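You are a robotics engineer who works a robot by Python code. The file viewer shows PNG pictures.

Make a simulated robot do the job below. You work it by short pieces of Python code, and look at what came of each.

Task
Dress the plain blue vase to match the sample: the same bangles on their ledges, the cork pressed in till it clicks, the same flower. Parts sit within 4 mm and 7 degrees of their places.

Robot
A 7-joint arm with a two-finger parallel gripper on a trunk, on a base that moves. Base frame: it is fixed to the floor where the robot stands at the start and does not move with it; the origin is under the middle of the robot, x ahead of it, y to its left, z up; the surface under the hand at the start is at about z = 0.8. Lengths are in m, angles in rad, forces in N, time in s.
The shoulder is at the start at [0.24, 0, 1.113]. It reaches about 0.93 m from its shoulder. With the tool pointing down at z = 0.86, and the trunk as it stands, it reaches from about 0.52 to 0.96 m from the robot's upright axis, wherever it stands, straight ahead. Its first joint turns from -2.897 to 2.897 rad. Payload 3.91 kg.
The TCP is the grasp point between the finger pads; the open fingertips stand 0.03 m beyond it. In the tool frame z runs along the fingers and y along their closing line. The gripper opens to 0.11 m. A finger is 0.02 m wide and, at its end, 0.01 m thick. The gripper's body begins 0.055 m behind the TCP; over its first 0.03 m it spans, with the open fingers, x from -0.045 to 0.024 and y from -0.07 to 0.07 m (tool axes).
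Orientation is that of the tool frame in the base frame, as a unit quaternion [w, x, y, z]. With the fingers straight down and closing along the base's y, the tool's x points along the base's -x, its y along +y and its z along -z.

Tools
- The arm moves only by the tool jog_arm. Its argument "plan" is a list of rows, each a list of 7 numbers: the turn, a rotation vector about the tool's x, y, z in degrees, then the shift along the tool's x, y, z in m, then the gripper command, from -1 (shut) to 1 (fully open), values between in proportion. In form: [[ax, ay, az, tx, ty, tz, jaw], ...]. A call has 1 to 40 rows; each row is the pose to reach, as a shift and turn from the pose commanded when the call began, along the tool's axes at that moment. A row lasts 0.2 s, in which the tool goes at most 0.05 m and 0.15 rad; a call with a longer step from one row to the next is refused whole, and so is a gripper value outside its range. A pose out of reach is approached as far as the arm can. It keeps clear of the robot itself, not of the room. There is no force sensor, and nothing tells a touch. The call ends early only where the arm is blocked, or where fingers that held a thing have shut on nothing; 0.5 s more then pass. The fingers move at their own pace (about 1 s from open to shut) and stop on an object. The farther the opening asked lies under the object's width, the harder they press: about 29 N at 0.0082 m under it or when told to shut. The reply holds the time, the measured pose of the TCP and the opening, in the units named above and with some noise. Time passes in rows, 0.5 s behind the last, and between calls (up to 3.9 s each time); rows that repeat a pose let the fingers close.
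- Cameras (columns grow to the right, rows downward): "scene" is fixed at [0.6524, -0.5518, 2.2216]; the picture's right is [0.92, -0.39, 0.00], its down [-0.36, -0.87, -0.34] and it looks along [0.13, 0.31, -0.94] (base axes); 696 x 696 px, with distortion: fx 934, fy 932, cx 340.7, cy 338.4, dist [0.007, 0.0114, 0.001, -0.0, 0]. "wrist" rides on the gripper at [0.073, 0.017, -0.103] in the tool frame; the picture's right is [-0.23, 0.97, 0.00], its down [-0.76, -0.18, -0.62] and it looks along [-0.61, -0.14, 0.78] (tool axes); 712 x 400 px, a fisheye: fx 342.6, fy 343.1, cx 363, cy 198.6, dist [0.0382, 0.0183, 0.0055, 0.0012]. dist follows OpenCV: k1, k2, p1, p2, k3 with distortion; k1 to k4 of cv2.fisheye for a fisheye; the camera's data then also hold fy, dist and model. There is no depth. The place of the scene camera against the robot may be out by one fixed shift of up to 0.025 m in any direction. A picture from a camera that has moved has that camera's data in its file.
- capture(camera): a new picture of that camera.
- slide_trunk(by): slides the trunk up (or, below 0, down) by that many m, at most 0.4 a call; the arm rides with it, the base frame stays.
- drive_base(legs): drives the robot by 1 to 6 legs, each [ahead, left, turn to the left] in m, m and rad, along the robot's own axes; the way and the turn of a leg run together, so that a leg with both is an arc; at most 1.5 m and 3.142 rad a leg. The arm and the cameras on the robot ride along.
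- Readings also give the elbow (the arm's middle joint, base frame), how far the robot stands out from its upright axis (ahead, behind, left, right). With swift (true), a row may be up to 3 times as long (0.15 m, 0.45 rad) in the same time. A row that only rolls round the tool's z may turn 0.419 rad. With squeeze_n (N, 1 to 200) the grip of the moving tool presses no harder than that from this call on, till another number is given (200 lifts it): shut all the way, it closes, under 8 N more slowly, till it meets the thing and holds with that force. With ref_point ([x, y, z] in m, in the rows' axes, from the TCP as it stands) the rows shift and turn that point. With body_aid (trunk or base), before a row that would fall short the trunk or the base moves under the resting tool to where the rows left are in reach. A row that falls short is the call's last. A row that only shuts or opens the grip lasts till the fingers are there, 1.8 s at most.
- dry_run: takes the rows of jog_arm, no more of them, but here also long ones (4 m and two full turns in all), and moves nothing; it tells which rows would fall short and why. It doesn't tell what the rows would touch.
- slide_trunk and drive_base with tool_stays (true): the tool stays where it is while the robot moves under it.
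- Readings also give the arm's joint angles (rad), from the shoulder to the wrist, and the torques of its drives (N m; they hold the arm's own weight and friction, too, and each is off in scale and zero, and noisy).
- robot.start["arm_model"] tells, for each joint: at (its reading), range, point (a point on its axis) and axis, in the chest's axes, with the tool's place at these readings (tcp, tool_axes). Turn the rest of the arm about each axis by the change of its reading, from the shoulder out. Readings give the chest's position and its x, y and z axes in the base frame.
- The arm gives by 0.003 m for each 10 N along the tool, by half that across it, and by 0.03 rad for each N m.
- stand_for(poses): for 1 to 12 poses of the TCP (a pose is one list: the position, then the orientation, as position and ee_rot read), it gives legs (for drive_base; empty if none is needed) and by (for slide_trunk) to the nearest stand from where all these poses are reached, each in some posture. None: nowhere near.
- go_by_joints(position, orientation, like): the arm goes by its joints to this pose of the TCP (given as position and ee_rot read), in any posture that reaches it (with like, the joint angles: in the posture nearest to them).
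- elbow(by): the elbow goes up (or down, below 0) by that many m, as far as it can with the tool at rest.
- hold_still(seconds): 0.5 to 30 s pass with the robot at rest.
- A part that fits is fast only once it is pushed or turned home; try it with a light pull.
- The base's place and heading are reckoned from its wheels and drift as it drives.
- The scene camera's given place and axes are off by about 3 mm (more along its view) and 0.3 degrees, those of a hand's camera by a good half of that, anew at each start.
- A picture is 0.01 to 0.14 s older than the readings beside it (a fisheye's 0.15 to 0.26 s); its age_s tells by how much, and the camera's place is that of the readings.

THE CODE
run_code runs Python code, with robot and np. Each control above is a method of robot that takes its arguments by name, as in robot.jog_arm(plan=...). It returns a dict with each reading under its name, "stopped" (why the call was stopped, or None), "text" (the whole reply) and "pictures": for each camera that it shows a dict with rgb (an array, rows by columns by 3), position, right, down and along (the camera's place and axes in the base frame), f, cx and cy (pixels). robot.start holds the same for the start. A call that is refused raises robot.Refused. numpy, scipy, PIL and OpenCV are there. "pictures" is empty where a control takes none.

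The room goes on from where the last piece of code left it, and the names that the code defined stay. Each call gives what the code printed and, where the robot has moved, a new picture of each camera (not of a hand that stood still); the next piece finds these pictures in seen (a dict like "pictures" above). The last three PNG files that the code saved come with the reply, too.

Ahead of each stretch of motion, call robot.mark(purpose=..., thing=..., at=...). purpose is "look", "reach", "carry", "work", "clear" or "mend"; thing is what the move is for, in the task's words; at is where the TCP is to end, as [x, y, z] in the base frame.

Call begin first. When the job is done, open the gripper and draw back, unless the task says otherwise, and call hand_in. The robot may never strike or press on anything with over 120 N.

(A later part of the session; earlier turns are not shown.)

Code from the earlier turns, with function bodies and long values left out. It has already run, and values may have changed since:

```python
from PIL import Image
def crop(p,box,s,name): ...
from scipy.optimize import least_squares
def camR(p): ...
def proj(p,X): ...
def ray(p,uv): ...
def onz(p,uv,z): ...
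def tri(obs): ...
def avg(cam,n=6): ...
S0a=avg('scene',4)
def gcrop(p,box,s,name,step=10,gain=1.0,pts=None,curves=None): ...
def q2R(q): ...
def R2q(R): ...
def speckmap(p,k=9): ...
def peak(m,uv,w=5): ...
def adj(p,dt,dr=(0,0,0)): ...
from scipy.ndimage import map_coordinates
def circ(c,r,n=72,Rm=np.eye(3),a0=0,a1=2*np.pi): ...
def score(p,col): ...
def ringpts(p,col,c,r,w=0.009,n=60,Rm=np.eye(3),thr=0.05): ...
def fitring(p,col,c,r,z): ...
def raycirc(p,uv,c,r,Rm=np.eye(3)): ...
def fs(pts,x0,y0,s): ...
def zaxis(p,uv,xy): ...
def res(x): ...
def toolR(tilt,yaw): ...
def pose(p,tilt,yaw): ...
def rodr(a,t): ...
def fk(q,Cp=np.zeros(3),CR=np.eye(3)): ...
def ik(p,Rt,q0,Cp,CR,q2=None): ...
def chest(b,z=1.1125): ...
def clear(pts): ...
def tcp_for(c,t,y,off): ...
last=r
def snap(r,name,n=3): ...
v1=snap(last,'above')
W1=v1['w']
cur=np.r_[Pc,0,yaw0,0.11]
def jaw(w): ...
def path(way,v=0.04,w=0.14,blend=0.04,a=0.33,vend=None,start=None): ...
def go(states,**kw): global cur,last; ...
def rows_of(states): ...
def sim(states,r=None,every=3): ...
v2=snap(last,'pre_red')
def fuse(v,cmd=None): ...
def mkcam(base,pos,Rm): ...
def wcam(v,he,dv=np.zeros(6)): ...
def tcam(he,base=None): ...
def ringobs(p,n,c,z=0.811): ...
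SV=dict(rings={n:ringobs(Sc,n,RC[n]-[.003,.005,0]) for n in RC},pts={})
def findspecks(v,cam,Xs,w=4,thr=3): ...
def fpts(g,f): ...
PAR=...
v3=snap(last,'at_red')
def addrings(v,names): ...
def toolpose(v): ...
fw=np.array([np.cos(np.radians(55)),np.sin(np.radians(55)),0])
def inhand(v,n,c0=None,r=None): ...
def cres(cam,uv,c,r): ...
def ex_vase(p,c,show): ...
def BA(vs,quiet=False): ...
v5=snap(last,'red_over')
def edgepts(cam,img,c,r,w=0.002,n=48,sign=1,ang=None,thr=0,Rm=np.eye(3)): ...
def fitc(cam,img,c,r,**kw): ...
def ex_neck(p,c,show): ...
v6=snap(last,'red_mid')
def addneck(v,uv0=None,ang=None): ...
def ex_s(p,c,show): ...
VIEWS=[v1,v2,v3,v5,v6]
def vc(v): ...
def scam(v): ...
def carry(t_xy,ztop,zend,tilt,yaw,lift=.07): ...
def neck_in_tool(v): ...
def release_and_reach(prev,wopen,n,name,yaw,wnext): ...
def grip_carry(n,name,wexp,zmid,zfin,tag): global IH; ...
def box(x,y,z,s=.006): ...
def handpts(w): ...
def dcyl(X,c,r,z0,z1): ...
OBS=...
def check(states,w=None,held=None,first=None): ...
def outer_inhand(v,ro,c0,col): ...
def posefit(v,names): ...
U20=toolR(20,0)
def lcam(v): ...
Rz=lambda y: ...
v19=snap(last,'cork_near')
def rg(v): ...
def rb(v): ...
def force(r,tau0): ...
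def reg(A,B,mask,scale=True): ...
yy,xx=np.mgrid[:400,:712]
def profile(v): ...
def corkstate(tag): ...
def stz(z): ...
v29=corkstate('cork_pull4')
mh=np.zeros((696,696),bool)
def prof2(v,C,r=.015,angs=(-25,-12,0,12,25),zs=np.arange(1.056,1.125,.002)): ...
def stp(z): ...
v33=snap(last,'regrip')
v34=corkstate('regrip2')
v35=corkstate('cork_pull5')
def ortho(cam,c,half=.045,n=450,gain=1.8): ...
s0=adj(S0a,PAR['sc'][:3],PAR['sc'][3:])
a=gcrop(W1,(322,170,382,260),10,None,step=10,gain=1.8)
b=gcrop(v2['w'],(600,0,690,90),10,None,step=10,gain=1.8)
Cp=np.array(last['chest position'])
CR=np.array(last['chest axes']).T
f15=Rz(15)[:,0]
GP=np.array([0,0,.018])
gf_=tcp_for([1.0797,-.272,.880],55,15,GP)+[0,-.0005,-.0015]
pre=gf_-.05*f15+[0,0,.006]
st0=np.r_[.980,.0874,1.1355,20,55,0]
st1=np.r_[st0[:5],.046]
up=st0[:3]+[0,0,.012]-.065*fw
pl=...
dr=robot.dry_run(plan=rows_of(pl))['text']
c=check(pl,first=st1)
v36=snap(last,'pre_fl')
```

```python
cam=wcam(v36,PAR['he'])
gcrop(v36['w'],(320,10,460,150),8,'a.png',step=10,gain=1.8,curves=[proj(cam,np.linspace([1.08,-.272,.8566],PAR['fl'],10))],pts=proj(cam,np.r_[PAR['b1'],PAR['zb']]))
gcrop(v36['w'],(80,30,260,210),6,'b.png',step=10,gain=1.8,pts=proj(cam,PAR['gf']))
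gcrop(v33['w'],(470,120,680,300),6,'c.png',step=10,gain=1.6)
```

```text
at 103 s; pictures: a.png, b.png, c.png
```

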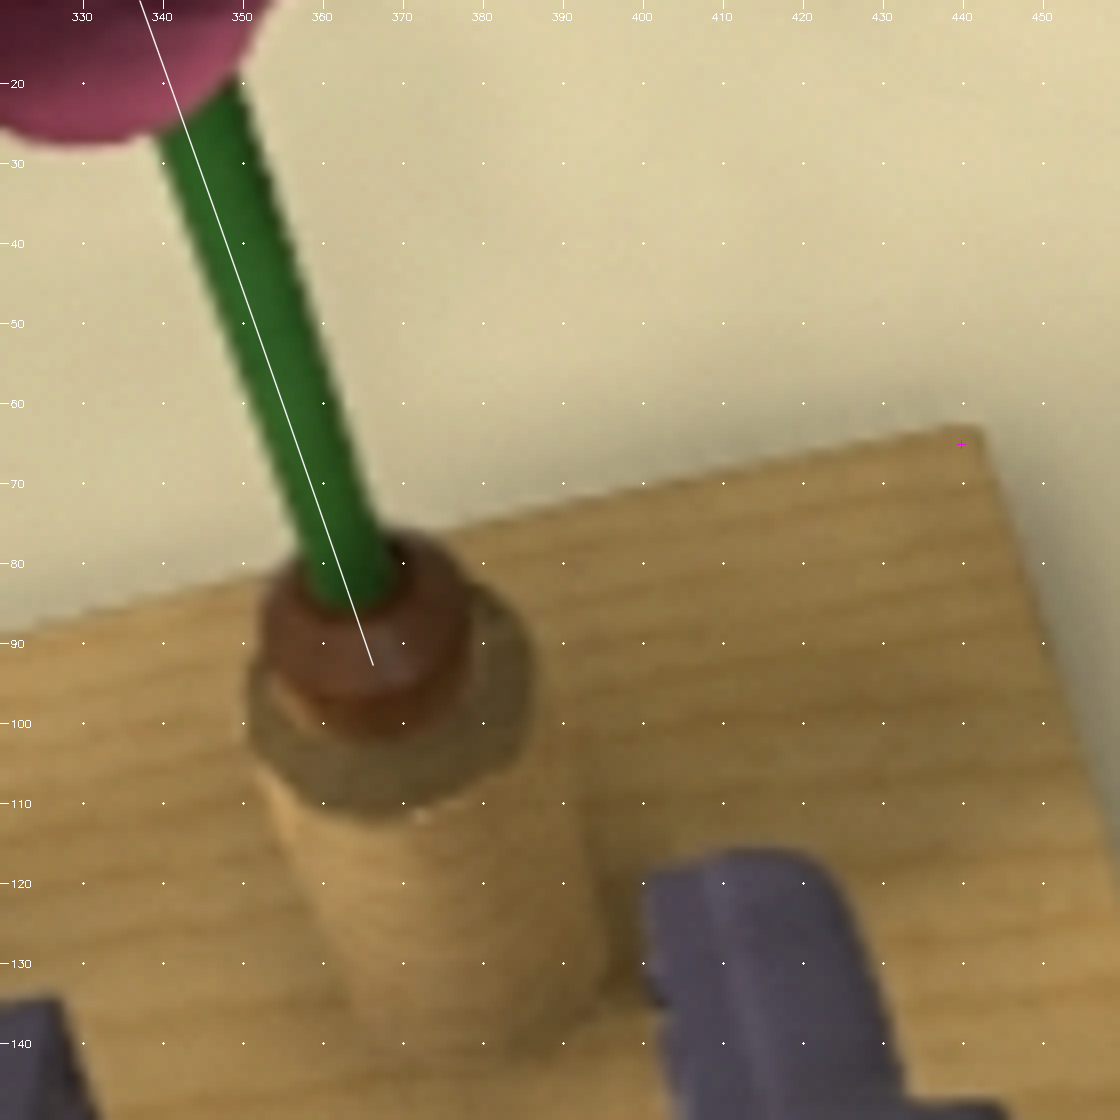

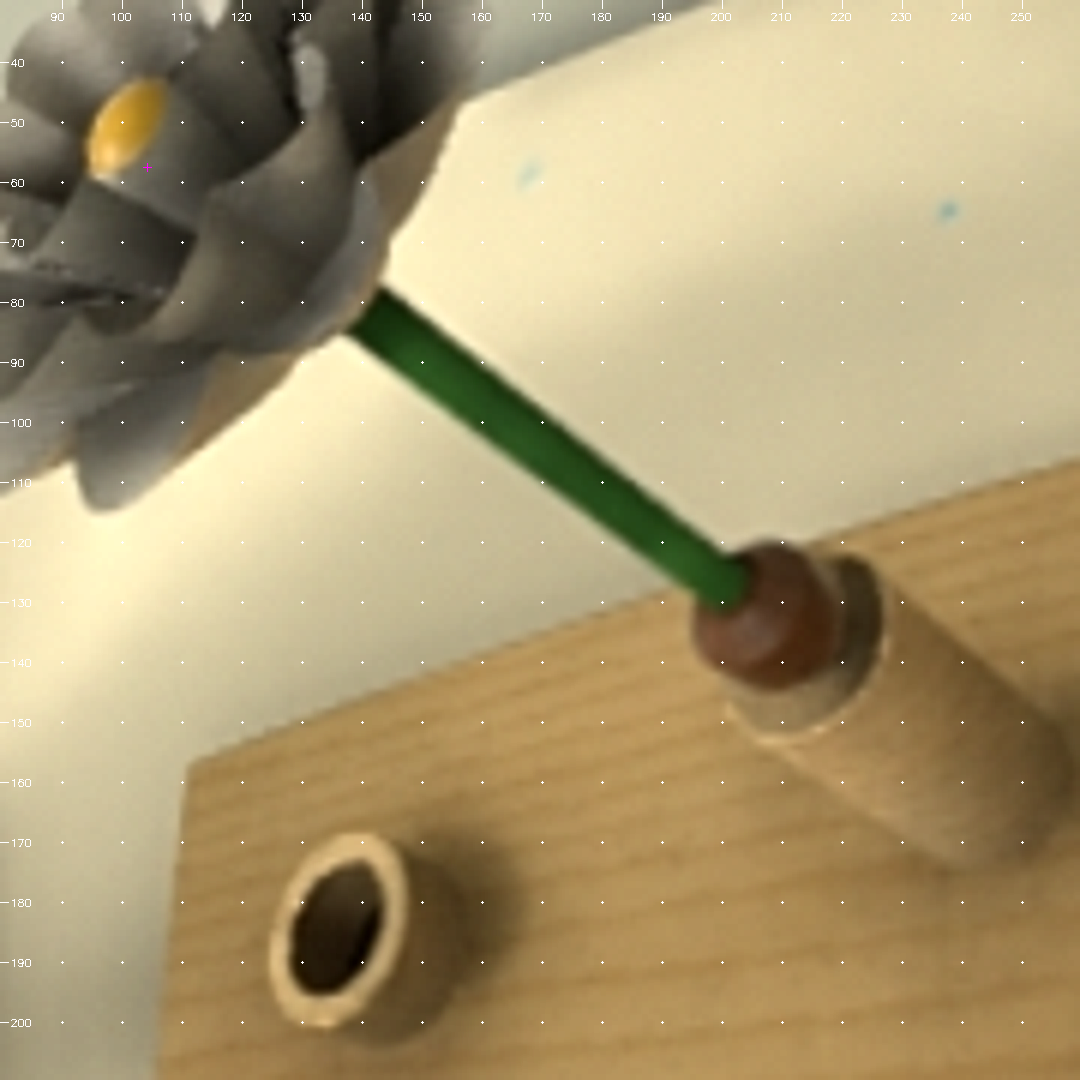

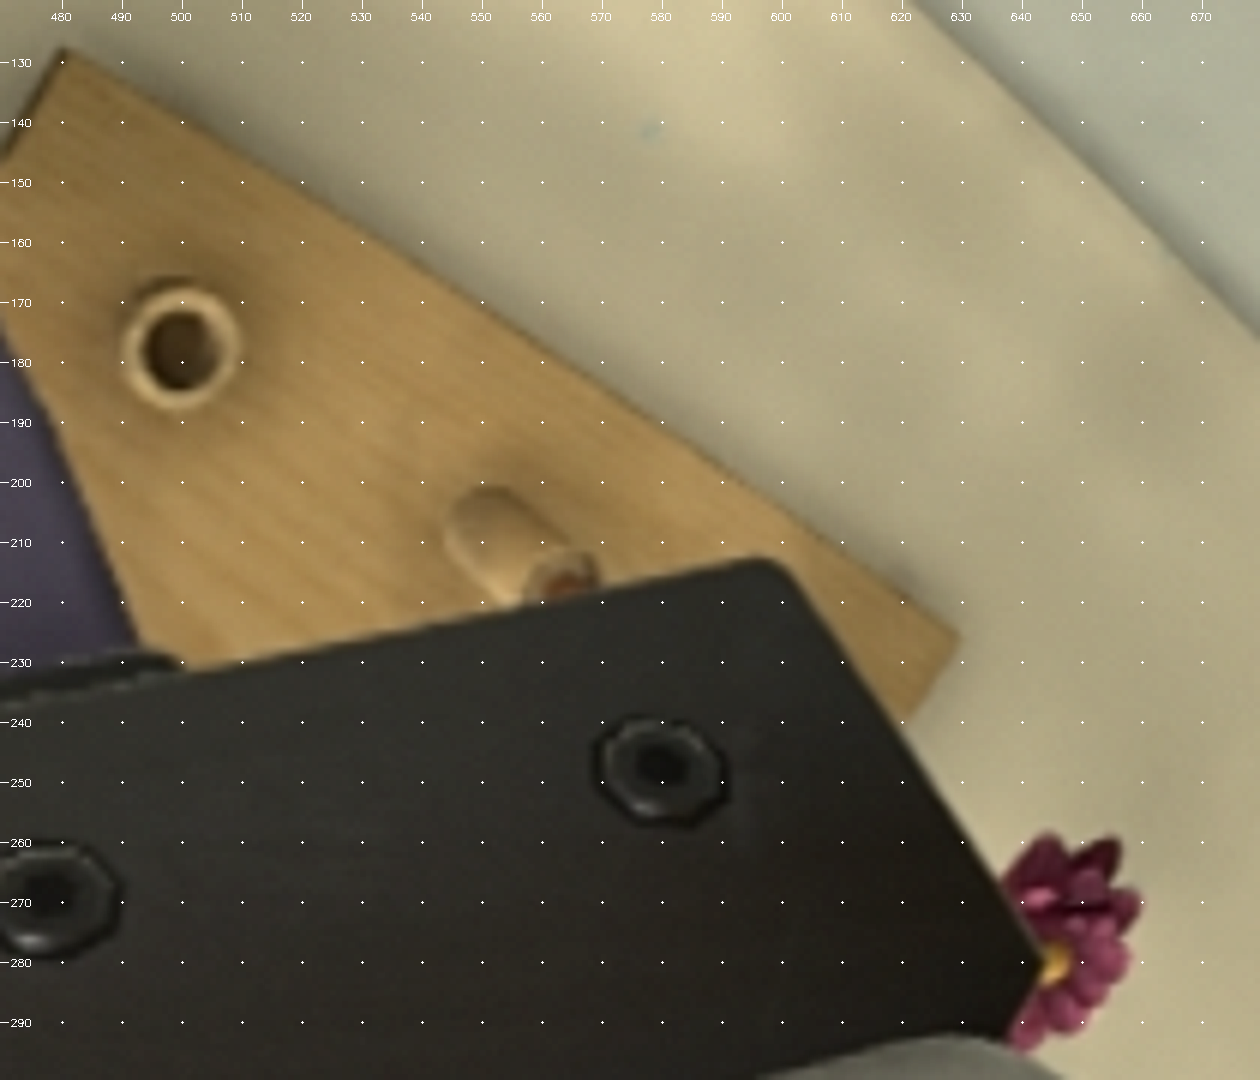

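```python
XS=lambda:np.array([np.r_[PAR['s%d'%i],PAR['zt']] for i in range(18)])
v36['pts']=findspecks(v36,wcam(v36,PAR['he']),XS(),6);v33['pts']=findspecks(v33,wcam(v33,PAR['he']),XS())
v36['pts'].update(mb=(365.2,89),gb=(207,132.2),hold=(135.9,184.5),b1=(442.3,62.6))
v33['pts'].update(hold=(499.7,177.6),b1=(629.8,225.5),fl=(644.8,280.5))
SV['pts'].update(mb=(525,374),gb=(481.6,326),hold=(437.5,289))
v1['pts'].update(mb=(351.7,201.6),gb=(408.3,165.3));v2['pts'].update(mb=(661.5,3.5))
PAR.update(mb=np.array([1.08,-.272,.8566]),gb=np.array([1.052,-.176,.8566]),hold=np.array([1.025,-.08,.821]))
def stemline(v,y0,y1,xa,xb):
    im=v['w']['f32'];m=im[...,0];out=[]
    for y in range(y0,y1+1,2):
        xc=int(round(np.interp(y,[y0,y1],[xa,xb])));s=m[y,xc-11:xc+12];k=s.argmin();lo=np.median(np.sort(s)[:7])
        h=(s[:2].mean()+lo)/2;i=np.where(s<h)[0][0];a=i-(h-s[i])/(s[i-1]-s[i]);h=(s[-2:].mean()+lo)/2;j=np.where(s<h)[0][-1]
        if i==0 or j>=len(s)-1: continue
        b=j+(h-s[j])/(s[j+1]-s[j]);out.append([xc-11+(a+b)/2,y,b-a])
    return np.array(out)
v36['stem']=stemline(v36,30,72,346.5,360.5);print(v36['stem'][[0,10,-1]])
def lineres(cam,uv,A,B):
    n=np.cross(A-cam['position'],B-cam['position']);n/=np.linalg.norm(n);return ray(cam,uv)@n*cam['f']
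def ex_stem(p,c,show):
    r=np.concatenate([lineres(c[v['name']],v['stem'][:,:2],p['mb'],p['fl']) for v in VIEWS if 'stem' in v])
    if show: print('stem',r.round(1))
    return r/0.8
extra=[ex_vase,ex_neck,ex_s,ex_stem];VIEWS=[v1,v2,v3,v5,v6,v19,v33,v36];BA(VIEWS)
p_,R_=toolpose(v36);print('bead level',toolR(55,0)@R_.T@(PAR['mb']-p_),'head',toolR(55,0)@R_.T@(PAR['fl']-p_))
```

```text
speck 11 [-0.5 -1.3] 15.0
 speck 12 [-0.4 -1.6] 18.8
 speck 13 [ 2.4 -1.1] 21.6
 speck 14 [ 2.5 -1.4] 5.4
 speck 0 [ 0.4 -0.3] 10.0
 speck 3 [ 0.1 -0.4] 4.5
 speck 4 [ 0.3 -0.3] 9.6
 speck 5 [ 0.4 -0.5] 6.8
 speck 11 [0.5 0.4] 15.6
 speck 12 [0.4 0.3] 8.4
[[346.2972  30.      12.7333]
 [353.1413  50.      11.8719]
 [360.3264  72.      10.5209]]
above ring rms 0.19 {'b0': [-0.5, -0.2], 'b1': [-0.2, 0.7], 'gb': [0.2, 0.5]}
pre_red ring rms 0.31 {'mb': [-0.0, -0.5]}
at_red ring rms 0.36 {}
red_over ring rms None {}
red_mid ring rms None {}
cork_near ring rms None {}
regrip ring rms None {'fl': [-0.7, -0.0]}
pre_fl ring rms None {'mb': [0.7, 0.4], 'b1': [-0.7, 0.2]}
scene ring rms 0.15 {'b1': [0.9, 0.3], 'b2': [-0.3, -0.8]}
vase [ 0.3 -0.1  0.2  0.1 -0.4 -0.2  0.   0.4 -0.4 -0.3 -0.2  0.1  0.4  0.6 -1.   0.6  0.4  0.1 -0.3 -0.1  0.2  0.1 -0.3  0.1  0.2 -0.7  0.3]
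neck [np.float64(0.42), np.float64(0.35), np.float64(0.87), np.float64(0.33), np.float64(0.23), np.float64(0.25)]
stem [-0.1  0.1 -0.1  0.  -0.   0.1 -0.1 -0.   0.   0.   0.   0.   0.   0.   0.   0.1  0.   0.1  0.1  0.   0.   0. ]
he [ 0.0017 -0.0015 -0.0005  0.0042 -0.0018  0.0001] +- [0.6 0.3 0.9 1.5 1.8 1.3]
sc [-0.0008 -0.0112 -0.0047  0.0006 -0.0031  0.0054] +- [2.3 2.6 2.7 1.9 1.4 1.5]
fing [0.0094 0.001  0.0296] +- [0.1 0.4 0.6]
zr [0.8128] +- [1.2]
zt [0.799] +- [1.2]
zb [0.8068] +- [1.5]
redL [ 0.8815 -0.2201  0.0371] +- [0.5 0.5 0.1]
yelL [ 0.8993 -0.3142  0.0318] +- [0.6 0.6 0.2]
purple [ 0.924  -0.0881  0.0269] +- [0.5 0.5 0.2]
orange [ 1.0083 -0.3119  0.0218] +- [0.6 0.6 0.1]
cork [ 1.0241 -0.0798  0.839 ] +- [1.  0.7 2.1]
fl [ 1.0795 -0.2724  0.9431] +- [0.9 0.7 1.5]
v_above [-0.0011  0.0007  0.0012 -0.      0.0016  0.0018] +- [0.7 0.6 0.5 1.8 2.3 1.6]
v_pre_red [ 0.0003  0.0005 -0.0004  0.0014 -0.0004 -0.0082] +- [0.4 0.4 0.5 2.6 2.2 1.6]
v_at_red [-0.0001 -0.0005  0.0009  0.0006 -0.0004  0.0019] +- [0.4 0.4 0.5 2.8 2.4 1.7]
V [0.9828 0.0952] +- [0.5 0.5]
vb [0.0581 0.8219 0.8024] +- [0.4 1.8 1.8]
zn [1.0982] +- [1.4]
rn [0.015  0.0098] +- [0.1 0.1]
v_red_over [-0.0002  0.0002 -0.0004 -0.0023  0.002   0.0017] +- [0.4 0.4 0.5 1.8 1.8 1.7]
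S [0.6548 0.1658] +- [0.8 0.9]
Sz [0.9814 1.0006 1.0217 1.0517] +- [2.  2.  1.9 1.8]
v_red_mid [ 0.0003 -0.0007  0.0004 -0.0011  0.0011  0.002 ] +- [0.4 0.4 0.4 1.7 1.6 1.5]
mb [ 1.08   -0.272   0.8579] +- [1.  0.6 1.5]
gb [ 1.0526 -0.1757  0.8577] +- [0.8 0.9 1.6]
hold [ 1.025  -0.0796  0.82  ] +- [0.7 0.9 1.5]
v_cork_near [ 0.0007 -0.0006 -0.0003 -0.0028  0.0012  0.0004] +- [0.4 0.5 0.5 1.8 1.7 1.6]
v_regrip [-0.0001  0.0001  0.0001  0.0011  0.0009  0.001 ] +- [0.6 0.6 0.5 2.1 2.2 1.5]
v_pre_fl [-0.      0.0003 -0.0017  0.0006  0.0005  0.0015] +- [0.5 0.5 0.7 1.9 3.1 1.9]
bead level [ 0.0666 -0.0015 -0.0355] head [ 0.0657 -0.0021  0.0497]
at 103 s; pictures: none, as the robot has not moved
```

```python
p=cur[:3]+Rz(15)@[.0519,-.0016,-.001]
pl=path([np.r_[p,55,15,.024]],v=.02);check(pl);go(pl)
v37=snap(last,'at_fl');fuse(v37,cur.copy());cam=wcam(v37,PAR['he'])
gcrop(v37['w'],(290,60,460,250),6,'a.png',step=10,gain=1.8,curves=[proj(cam,np.linspace(PAR['mb'],PAR['fl'],10))],pts=proj(cam,np.r_[PAR['b1'],PAR['zb']]))
gcrop(v37['w'],(50,100,260,290),6,'b.png',step=10,gain=1.8,pts=proj(cam,[PAR['gb'],PAR['hold']]))
```

```text
clear {'gf': (0.0209, 4), 'fl': (0.004, 4), 'vase': (0.2732, 4)}
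rows 5 stopped None cmd [ 1.0677 -0.2774  0.8938 55.     15.      0.024 ] err [-0.0017  0.0016  0.0001] rot err [-0.0027  0.0016 -0.0008] grip 0.0246
 q [-1.328, 1.557, 1.845, 2.112, 2.721, 1.175, -1.578] tau [0.49, 14.44, -10.33, 1.38, 0.88, 0.19, -0.15] elbow [0.6813, -0.0508, 1.0977] chest [0.4046, -0.3456, 1.1139]
cam in tool [ 0.0745  0.0176 -0.1016] [-0.4784 -0.6039  1.7221] fk err [ 0.     -0.0012  0.001 ]
at_fl spread mm [[-0.7567  0.3151 -0.4323]
 [ 1.4971  0.5757 -0.0888]
 [-0.7404 -0.8909  0.5211]] rot [array([ 0.3993, -0.7459, -1.3815]), array([0.5612, 0.2072, 0.303 ]), array([-0.9605,  0.5386,  1.0785])] vs cmd [-0.9503  1.2548  0.5079]
at 105 s; pictures: scene, wrist, a.png, b.png
```

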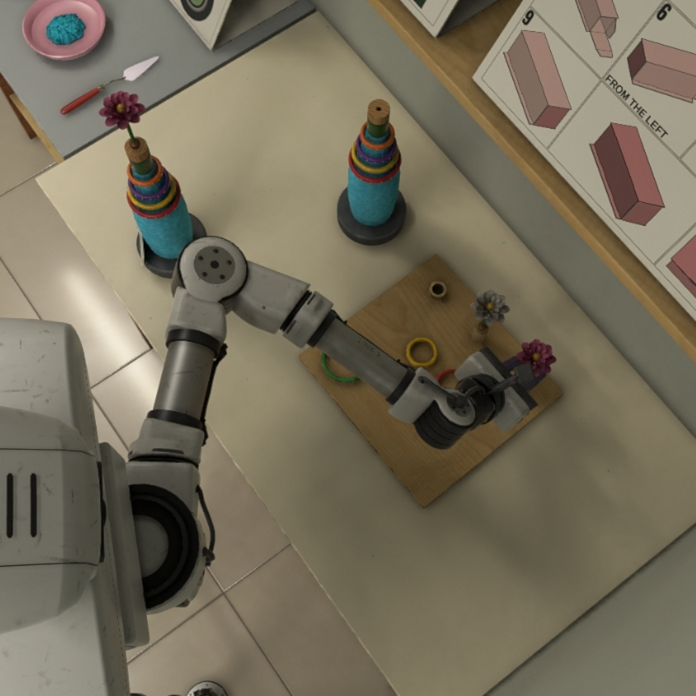

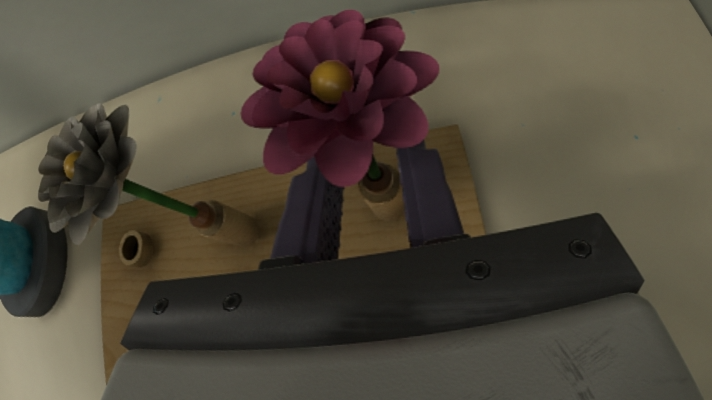

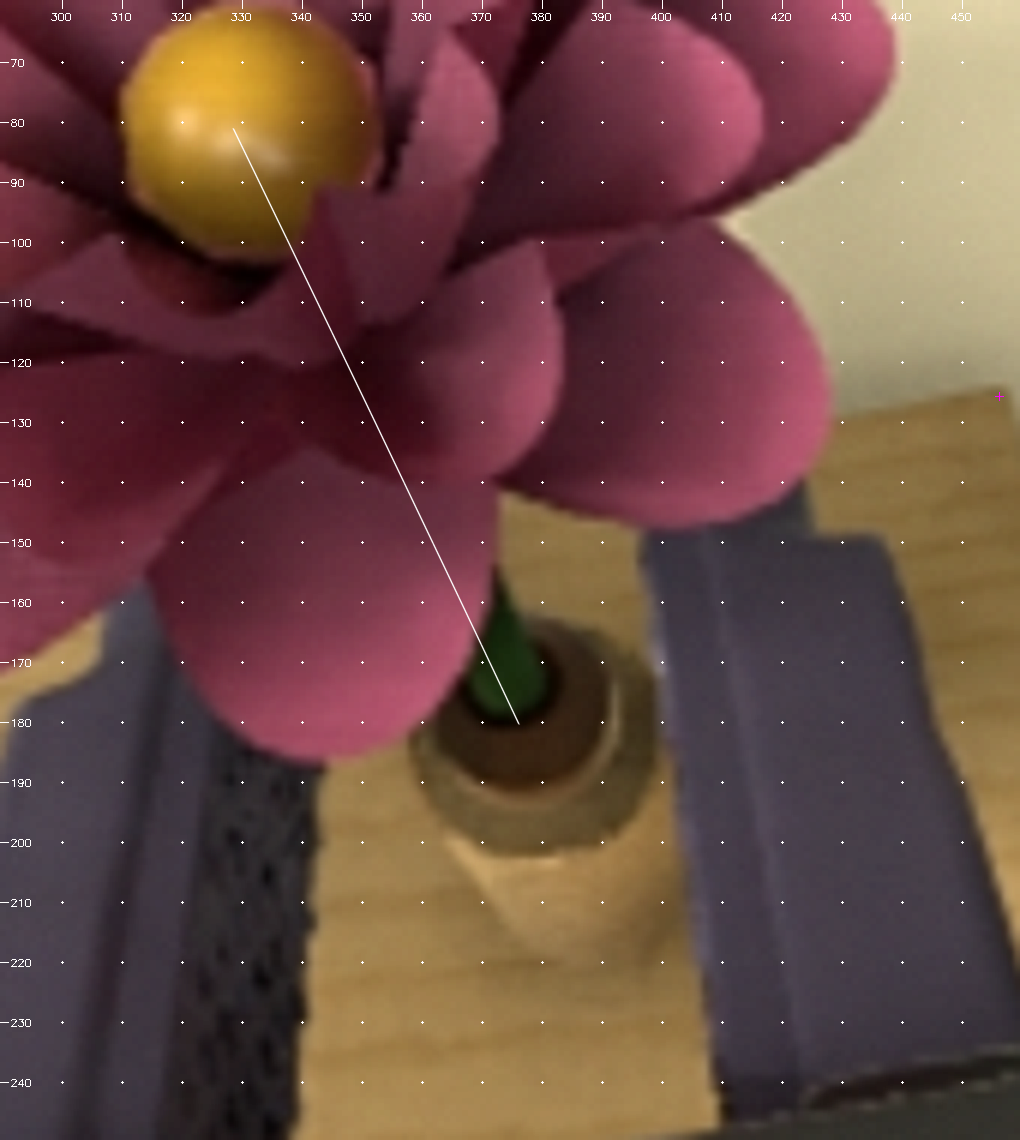

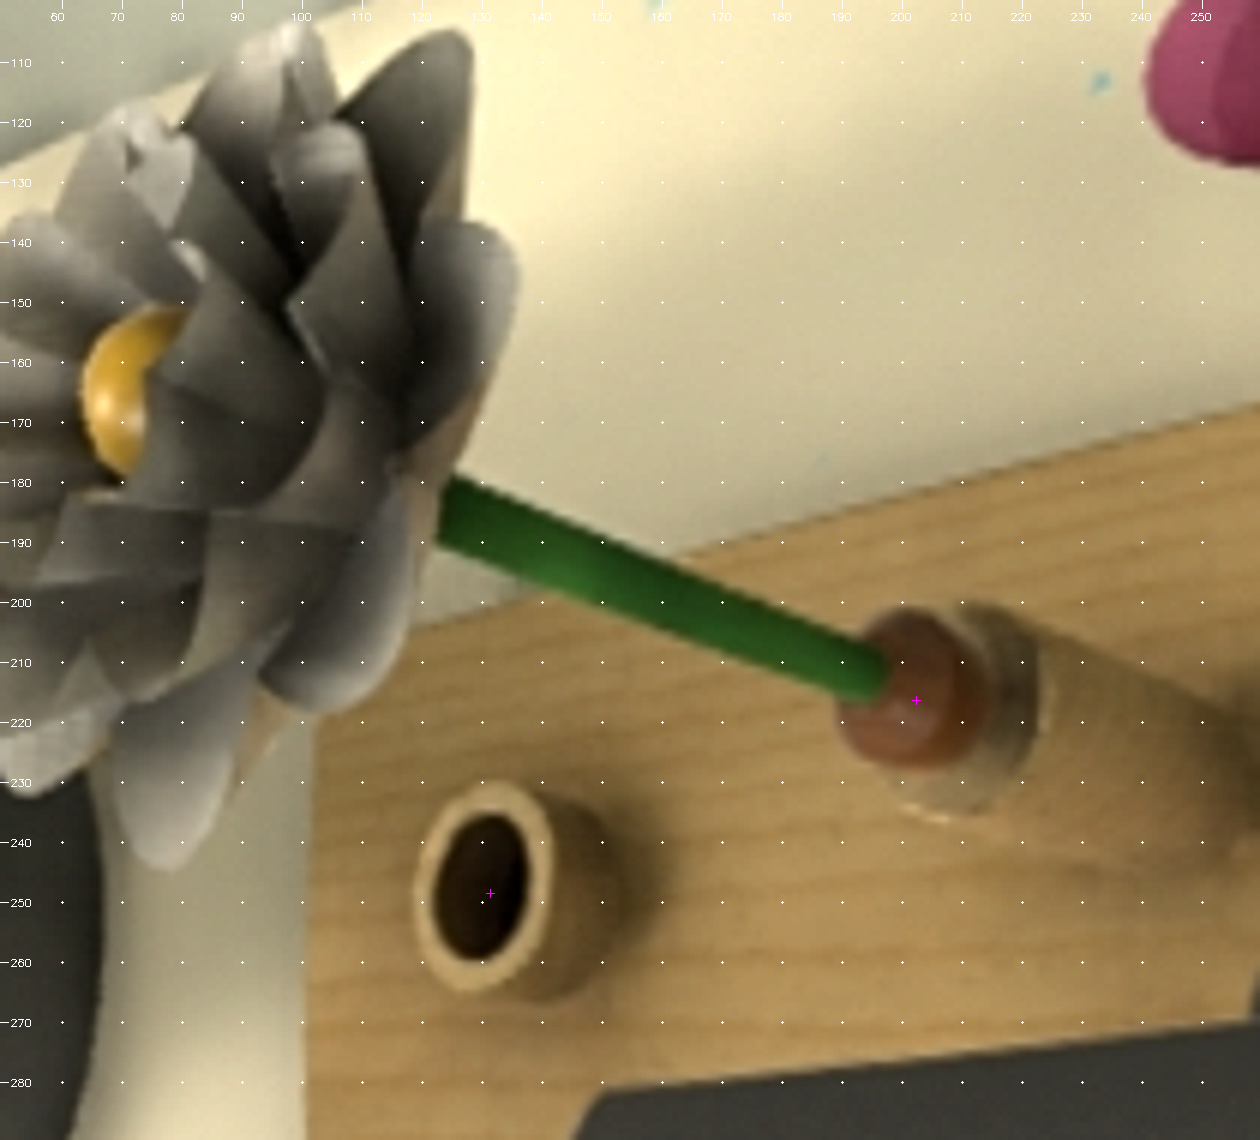

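```python
v37['pts']=findspecks(v37,wcam(v37,PAR['he']),XS(),6)
v37['pts'].update(mb=(376.4,177.9),gb=(201.7,214.6),hold=(130.1,247.5),b1=(457.6,124),fl=(331.2,81.7))
VIEWS=[v1,v2,v3,v5,v6,v19,v33,v36,v37]
import io,contextlib
with contextlib.redirect_stdout(io.StringIO()) as f: BA(VIEWS)
print('\n'.join(l for l in f.getvalue().split('\n') if l.split(' ')[0] in('at_fl','pre_fl','he','fl','mb','v_at_fl','V','zn','stem')))
p_,R_=toolpose(v37);U55=toolR(55,0);BL=U55@R_.T@(PAR['mb']-p_);HL=U55@R_.T@(PAR['fl']-p_);print('bead level',BL,'head',HL)
lat=BL[1]+(HL[1]-BL[1])*.28
p=cur[:3]+Rz(15)@[0,lat,0]
go([np.r_[p,55,15,.016],np.r_[p,55,15,0]],squeeze_n=15)
v38=snap(last,'grip_fl');fuse(v38,cur.copy())
mf=np.hypot(xx-335,yy-90)<62
print('head shift',reg(v37['w']['f32'],v38['w']['f32'],mf))
gcrop(v38['w'],(290,50,460,250),6,'a.png',step=10,gain=1.8)
```

```text
speck 11 [-0.5 -1.5] 17.4
 speck 12 [-0.4 -1.5] 21.9
 speck 13 [ 1.7 -0.7] 26.0
 speck 14 [ 1.6 -0.6] 6.4
pre_fl ring rms None {'mb': [0.7, 0.2], 'b1': [-0.6, 0.1]}
at_fl ring rms None {}
stem [-0.2  0.1 -0.1  0.  -0.1  0.1 -0.1 -0.   0.  -0.   0.   0.   0.   0.   0.   0.1  0.   0.1  0.1  0.   0.1  0. ]
he [ 0.0019 -0.0014 -0.0007  0.0044 -0.0026  0.0002] +- [0.6 0.3 0.9 1.5 1.7 1.3]
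fl [ 1.0791 -0.2729  0.9426] +- [0.8 0.5 1.3]
V [0.9828 0.0951] +- [0.5 0.5]
zn [1.0986] +- [1.3]
mb [ 1.0805 -0.272   0.8579] +- [0.7 0.5 1.3]
v_at_fl [-0.0001  0.0004 -0.0009 -0.0007  0.0022  0.0015] +- [0.4 0.4 0.5 1.8 2.7 1.7]
bead level [ 0.0145  0.0001 -0.0355] head [ 0.0125 -0.0006  0.0492]
rows 2 stopped None cmd [ 1.0677 -0.2774  0.8938 55.     15.      0.    ] err [-0.0018  0.0015  0.0005] rot err [ 0.0029 -0.0004  0.002 ] grip 0.0041
 q [-1.328, 1.557, 1.847, 2.114, 2.726, 1.18, -1.576] tau [1.1, 14.34, -9.83, 1.19, 0.75, 0.18, -0.14] elbow [0.6813, -0.0508, 1.0977] chest [0.4046, -0.3456, 1.1139]
cam in tool [ 0.0731  0.016  -0.1026] [-0.48   -0.6001  1.7256] fk err [-0.0005 -0.0007  0.0004]
grip_fl spread mm [[ 0.0359 -0.21   -0.0674]
 [ 0.4241  1.0794 -0.2816]
 [-0.4601 -0.8693  0.349 ]] rot [array([ 0.0043, -0.6763,  1.143 ]), array([-0.3926, -1.016 , -1.7579]), array([0.3883, 1.6923, 0.6149])] vs cmd [-1.864   1.7586  0.543 ]
head shift [-0.8276 -0.754  -0.0099]
at 107 s; pictures: scene, wrist, a.png
```

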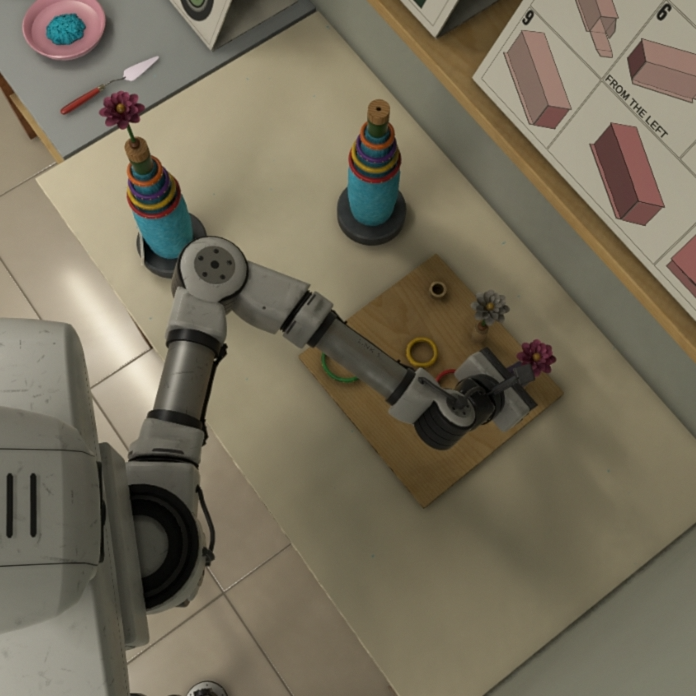

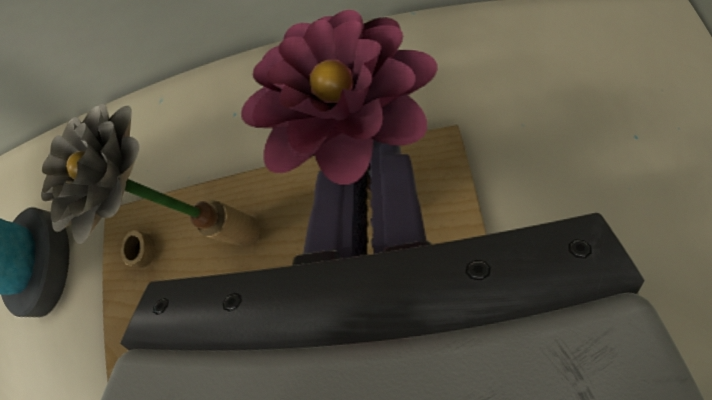

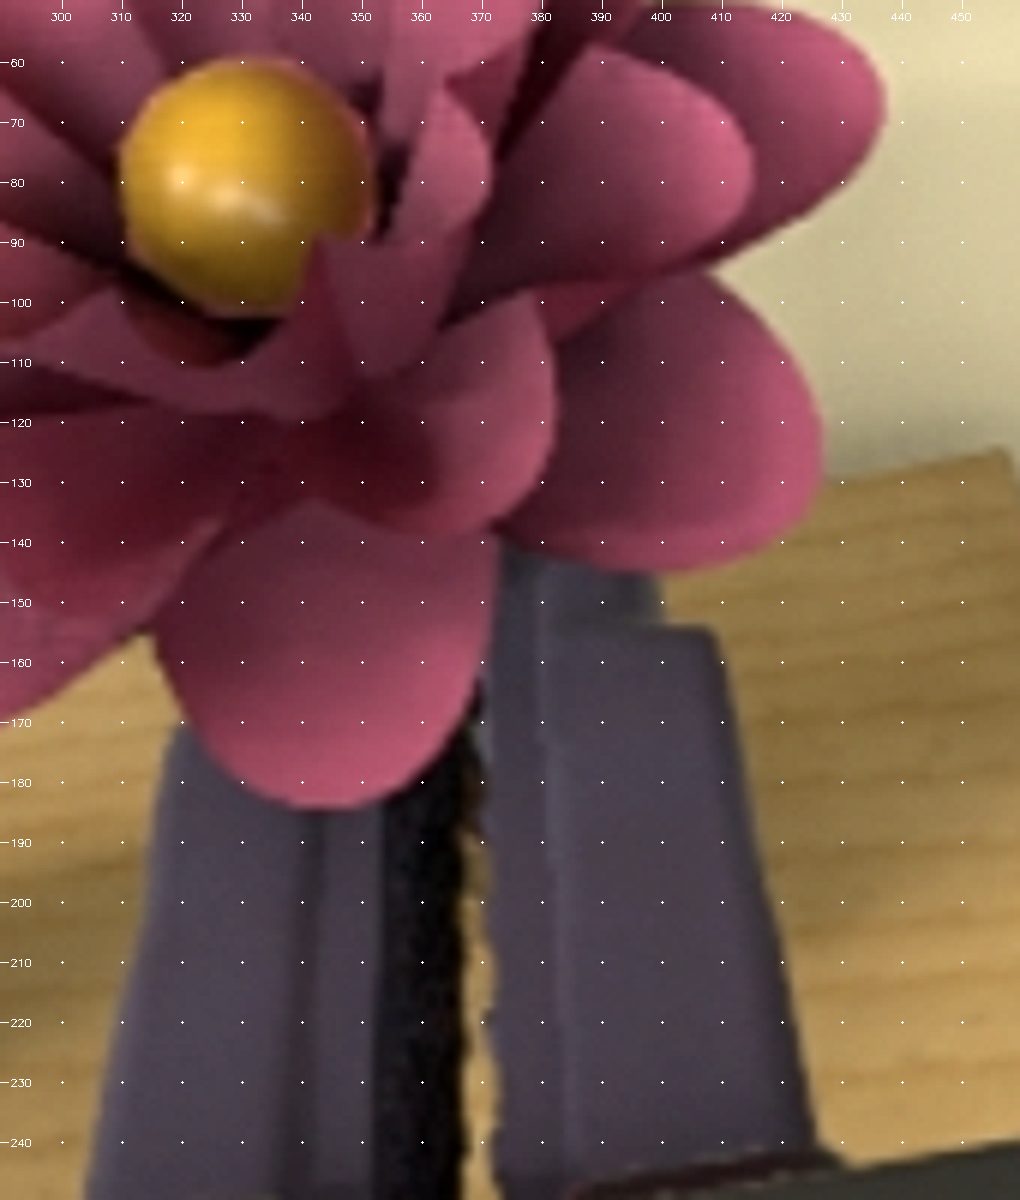

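```python
HOLE=np.array([.9829,.0946,1.116])
heldf=np.vstack([circ([.0125,0,z],.032,16) for z in(.035,.06)]+[np.linspace([.0145,0,-.0355],[.0155,0,-.087],8)])@U55
OBS['fl']=[(PAR['mb'],.011,.8,.851)]
def flplan(yaw):
    t=HOLE+[0,0,.098]-Rz(yaw)@[.0152,0,0]+[.0008,-.001,0];t1=t+Rz(yaw)@[-.008,-.045,0]
    lift=[np.r_[cur[:3]+Rz(15)@[-.012*z,0,z],55,15,0] for z in(.004,.012,.024,.038,.054)]
    rest=path([np.r_[cur[:3]+[-.01,0,.17],55,15,0],np.r_[t1+[0,-.06,.004],55,yaw,0],np.r_[t1,55,yaw,0]],v=.033,a=.55,blend=[.07,.05],start=lift[-1])
    return t,lift+rest[:-1]+[.25*rest[-2]+.75*rest[-1],rest[-1]]
for yaw in(-15,0,8):
    t,pl=flplan(yaw);ext=pl+[np.r_[t,55,yaw,0],np.r_[t-[0,0,.03],55,yaw,0],np.r_[t-[0,0,.058],55,yaw,0]]
    print(yaw,t,len(pl),robot.dry_run(plan=rows_of(ext))['text']);check(pl[5:],w=.004,held=heldf,first=pl[4]);sim(ext,every=6)
```

```text
-15 [0.969  0.0975 1.214 ] 22 every row is in reach
clear {'gf': (0.0415, 0), 'fl': (0.0158, 0), 'vase': (0.0325, 16)}
0 [-1.32  1.56  1.84  2.11  2.72  1.18 -1.57] 0.0 0.211
6 [-1.36  1.71  1.64  2.17  2.46  1.21 -1.49] 0.0 0.207
12 [-1.8   1.78  1.31  2.11  1.86  0.9  -0.76] 0.0 0.202
18 [-1.89  1.61  1.04  1.63  1.23  1.18  0.28] 0.0 0.127
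24 [-1.8   1.53  1.07  1.33  1.22  1.23  0.57] 0.0 0.069
0 [0.9685 0.0936 1.214 ] 22 every row is in reach
clear {'gf': (0.0415, 0), 'fl': (0.0157, 0), 'vase': (0.0327, 16)}
0 [-1.32  1.56  1.84  2.11  2.72  1.18 -1.57] 0.0 0.211
6 [-1.36  1.71  1.64  2.16  2.46  1.21 -1.49] 0.0 0.207
12 [-1.75  1.81  1.32  2.13  1.97  0.98 -0.95] 0.0 0.206
18 [-1.93  1.69  1.1   1.76  1.44  1.05 -0.1 ] 0.0 0.157
24 [-1.89  1.57  1.15  1.53  1.42  1.05  0.2 ] 0.0 0.092
8 [0.9686 0.0915 1.214 ] 22 every row is in reach
clear {'gf': (0.0415, 0), 'fl': (0.0156, 0), 'vase': (0.0328, 16)}
0 [-1.32  1.56  1.84  2.11  2.72  1.18 -1.57] 0.0 0.211
6 [-1.36  1.71  1.65  2.16  2.46  1.21 -1.49] 0.0 0.207
12 [-1.73  1.82  1.33  2.13  2.01  1.04 -1.04] 0.0 0.207
18 [-1.93  1.74  1.13  1.81  1.56  1.02 -0.32] 0.0 0.172
24 [-1.92  1.61  1.19  1.61  1.54  0.99 -0.03] 0.0 0.108
at 107 s; pictures: scene, wrist
```

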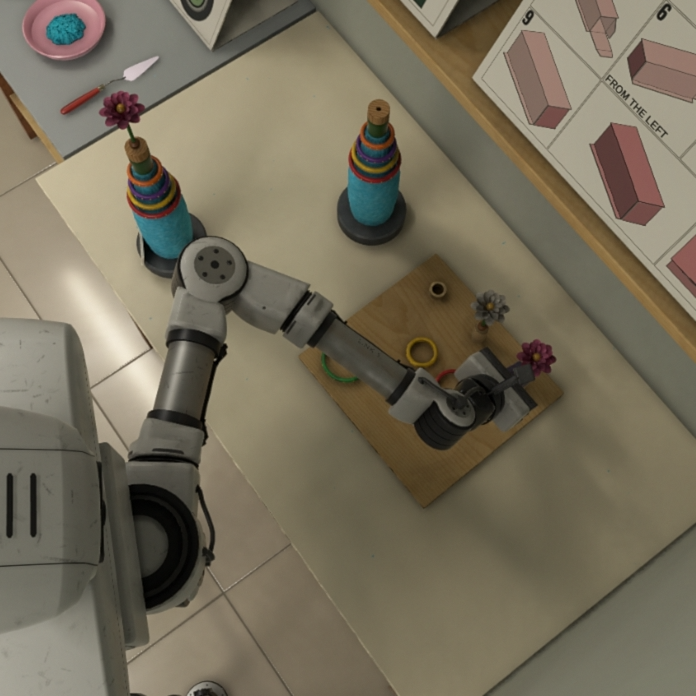

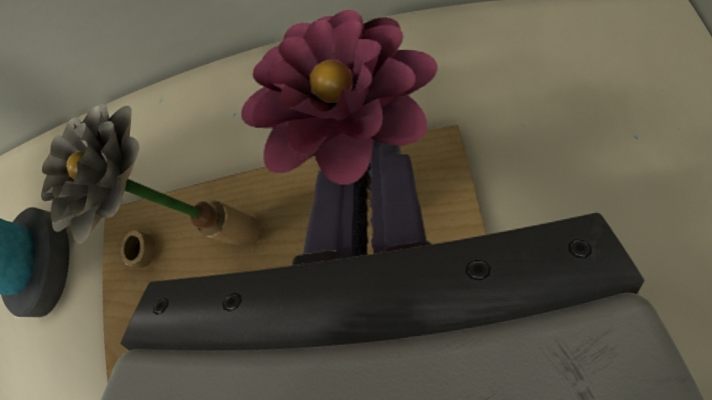

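```python
t,pl=flplan(8)
robot.mark(purpose='carry',thing='magenta flower',at=[float(t[0]),float(t[1]),1.158])
go(pl)
v39=snap(last,'fl_near',5);fuse(v39,cur.copy());print('head shift',reg(v38['w']['f32'],v39['w']['f32'],mf),'arm clear',clear(fk(v39['q'],v39['Cp'],v39['CR'])[2]))
def L2W(v,x): return v['Pf']+(np.atleast_2d(x)@U55)@v['Rf'].T
gcrop(v39['s'],(345,30,445,160),9,'a.png',step=10,gain=1.6,pts=proj(scam(v39),L2W(v39,[HL,BL,BL+[.001,0,-.04]])))
gcrop(v39['w'],(230,120,400,270),7,'b.png',step=10,gain=1.8,pts=proj(wcam(v39,PAR['he']),HOLE))
```

```text
rows 22 stopped None cmd [ 0.967   0.0458  1.214  55.      8.      0.    ] err [-0.0008  0.0008  0.0003] rot err [-0.0014  0.0011 -0.0026] grip 0.0044
 q [-1.936, 1.74, 1.155, 1.676, 1.477, 1.009, -0.15] tau [0.65, 17.04, -10.83, -1.11, 0.15, -0.86, -0.15] elbow [0.47, -0.0102, 1.1915] chest [0.4057, -0.3455, 1.1127]
cam in tool [ 0.075   0.0161 -0.1025] [-0.4789 -0.6052  1.7253] fk err [ 0.0006  0.0004 -0.0012]
fl_near spread mm [[-0.7452 -0.6334 -0.0328]
 [ 0.9121  0.9126  1.3074]
 [-0.1669 -0.2792 -1.2746]] rot [array([-1.792 , -0.9409, -0.2468]), array([ 0.743 ,  1.3064, -0.912 ]), array([ 1.0491, -0.3655,  1.1588])] vs cmd [-0.0433  1.4243  0.3328]
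head shift [ 0.8695 -0.2575 -0.0009] arm clear 0.1491512309253118
at 112 s; pictures: scene, wrist, a.png, b.png
```

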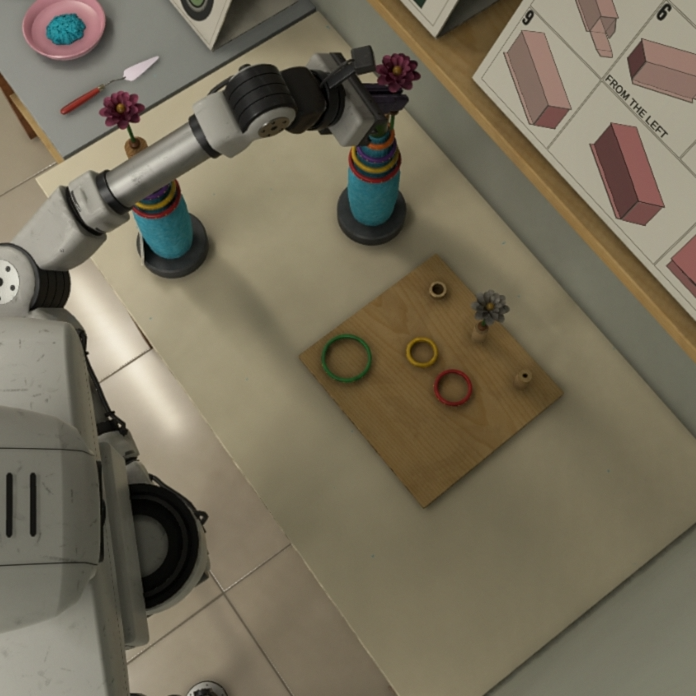

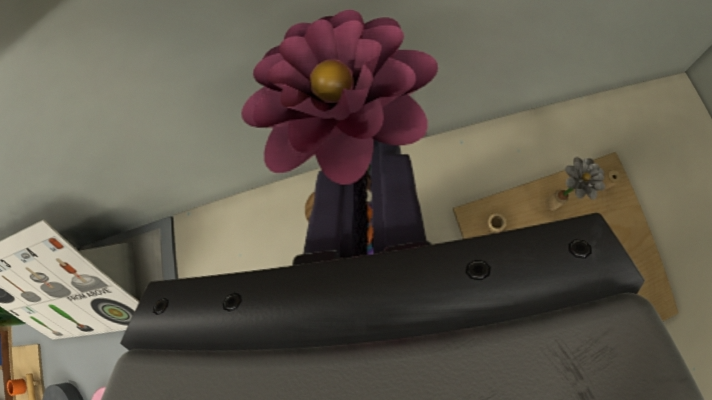

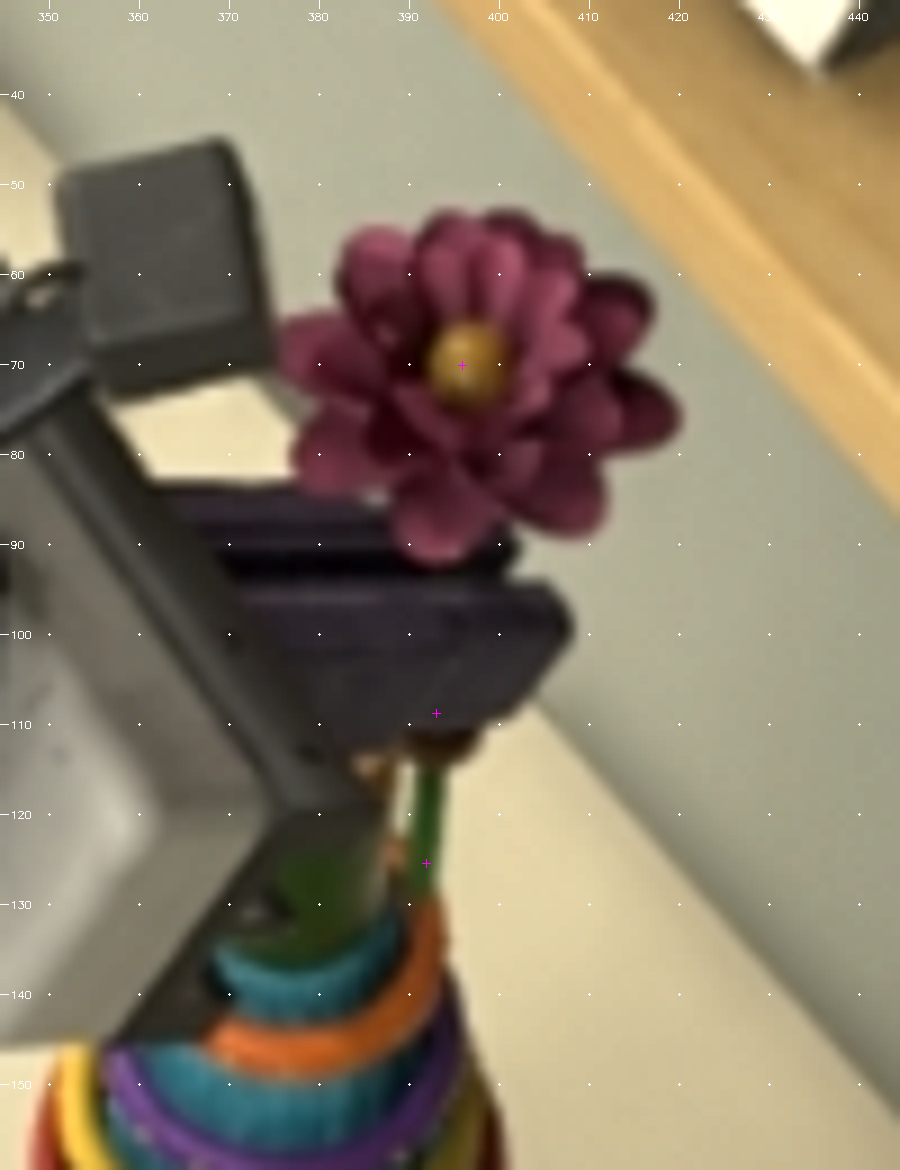

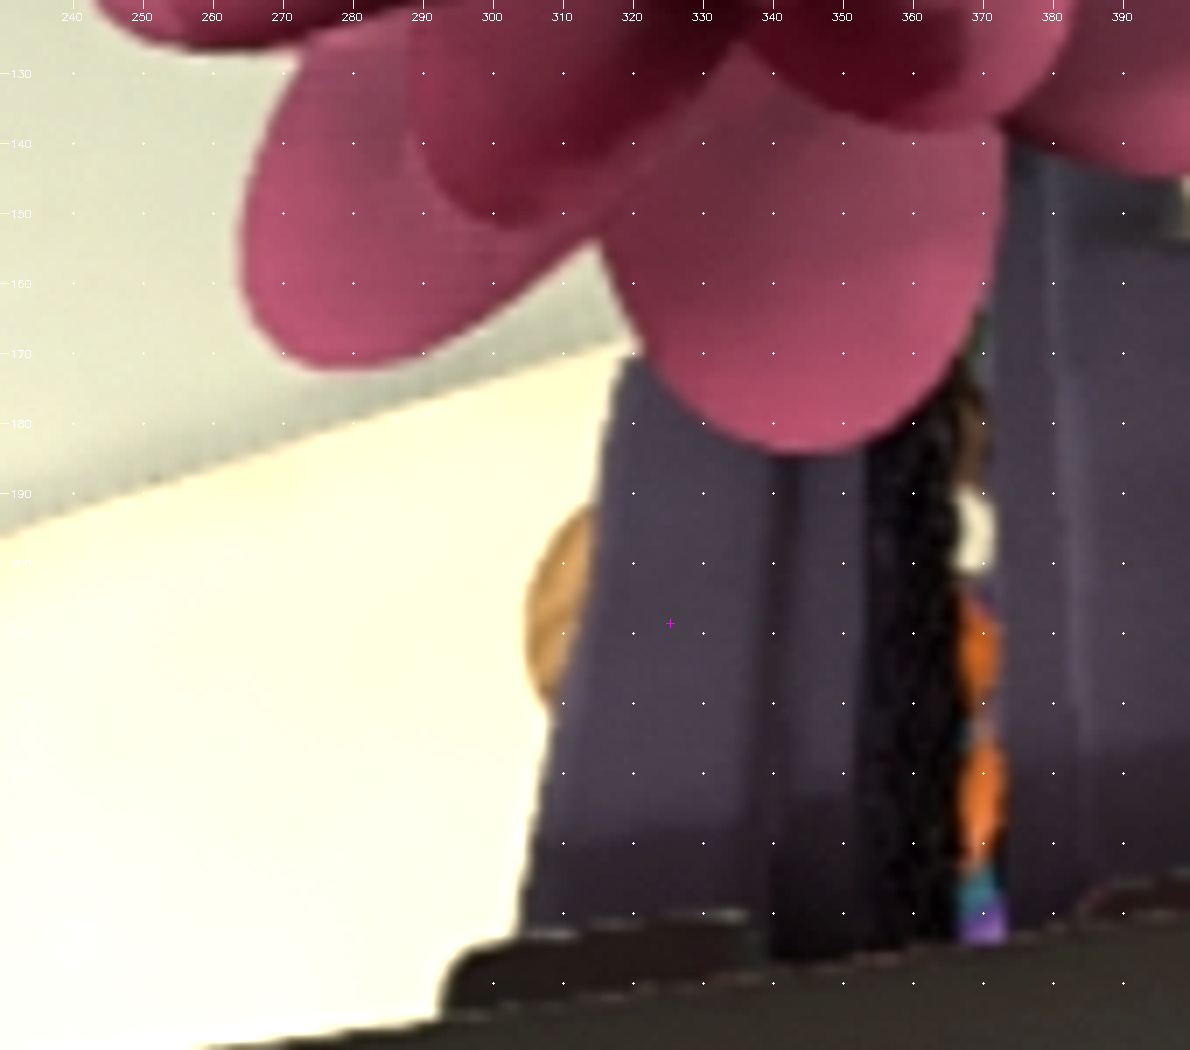

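```python
cam=wcam(v39,PAR['he']);im=v39['w']['f32']
c33=vc(v33);uv33=edgepts(c33,v33['w']['f32'][...,2],HOLE,.015,n=24,sign=1,ang=(160,300),thr=1)
hole33=edgepts(c33,v33['w']['f32'].mean(2),[.9829,.094,1.1155],.0031,w=.0012,sign=1,thr=.3)
o=least_squares(lambda x:np.r_[cres(c33,uv33,[x[0],x[1],1.116],x[2]),cres(c33,hole33,[x[0],x[1],1.1155],x[3])],[.983,.0945,.015,.003],x_scale=.001,loss='soft_l1');print('v33 cork',o.x,o.fun.std());rc=o.x[2];HOLE[:2]=o.x[:2]
uv=edgepts(cam,im[...,2],HOLE,rc,n=30,sign=1,ang=(55,150),thr=2);uv=uv[(uv[:,1]>192.5)&(uv[:,1]<219.5)];print(len(uv))
o=least_squares(lambda x:cres(cam,uv,[x[0],x[1],1.116],rc),HOLE[:2],x_scale=.001);print('hole in v39 fused frame',o.x,o.fun.std(),np.sqrt(np.diag(np.linalg.inv(o.jac.T@o.jac)))*.3);H39=np.r_[o.x,1.116]
v39['pts']=findspecks(v39,cam,XS(),5)
def scene_stem(v,ys,x0):
    im=v['s']['f32'];out=[]
    for y in ys:
        s=im[y,x0-3:x0+4,0];base=np.linspace(s[0],s[-1],7);w=np.clip((base-s)/(base-s.min()+1e-6),0,1)*((base-s)>0);out.append([x0-3+(w*np.arange(7)).sum()/w.sum(),y])
    return np.array(out)
ss=scene_stem(v39,range(116,122),392);print(ss.T)
sc=scam(v39);line=proj(sc,L2W(v39,np.linspace(BL,BL+[.001,0,-.04],5)));print('pred',np.interp(ss[:,1],line[:,1],line[:,0]))
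def blob(img,uv,r,thr):
    m=(np.hypot(*(np.mgrid[:img.shape[0],:img.shape[1]][::-1]-np.array(uv)[:,None,None]))<r)*np.clip(img-thr,0,12);Y,X=np.mgrid[:img.shape[0],:img.shape[1]];return np.array([(m*X).sum(),(m*Y).sum()])/m.sum()
s=v39['s']['f32'];print('head',blob(s[...,1]-s[...,2],(396.5,70),7,8),proj(sc,L2W(v39,HL)))
HS=blob(60-v36['s']['f32'][...,0],(378.2,108.4),4,0);print('hole in scene',HS,proj(sc,HOLE))
print(v39['s']['f32'][124:134,391:393,0].mean(1).round())
print('tip world',L2W(v39,[.0152,0,-.0815]),proj(sc,L2W(v39,[.0152,0,-.0815])))
```

```text
v33 cork [0.9827 0.0939 0.0155 0.0031] 0.2393769083939657
19
hole in v39 fused frame [0.9834 0.0945] 0.17007599973890505 [0.0002 0.0001]
 speck 2 [-0.3 -1.3] 8.3
 speck 11 [ 0.4 -0.9] 13.6
 speck 12 [ 0.3 -0.6] 7.3
 speck 13 [ 0.3 -0.5] 3.0
[[392.4118 392.3813 392.295  392.1213 391.9841 391.9   ]
 [116.     117.     118.     119.     120.     121.    ]]
pred [392.5522 392.4873 392.4224 392.3575 392.2926 392.2278]
head [396.407   69.7407] [[395.9438  70.084 ]]
hole in scene [378.3679 108.7453] [[378.5182 108.8293]]
[34. 34. 34. 36. 38. 46. 56. 62. 66. 69.]
tip world [[0.9818 0.0493 1.1328]] [[391.5542 128.137 ]]
at 112 s; pictures: none, as the robot has not moved
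```

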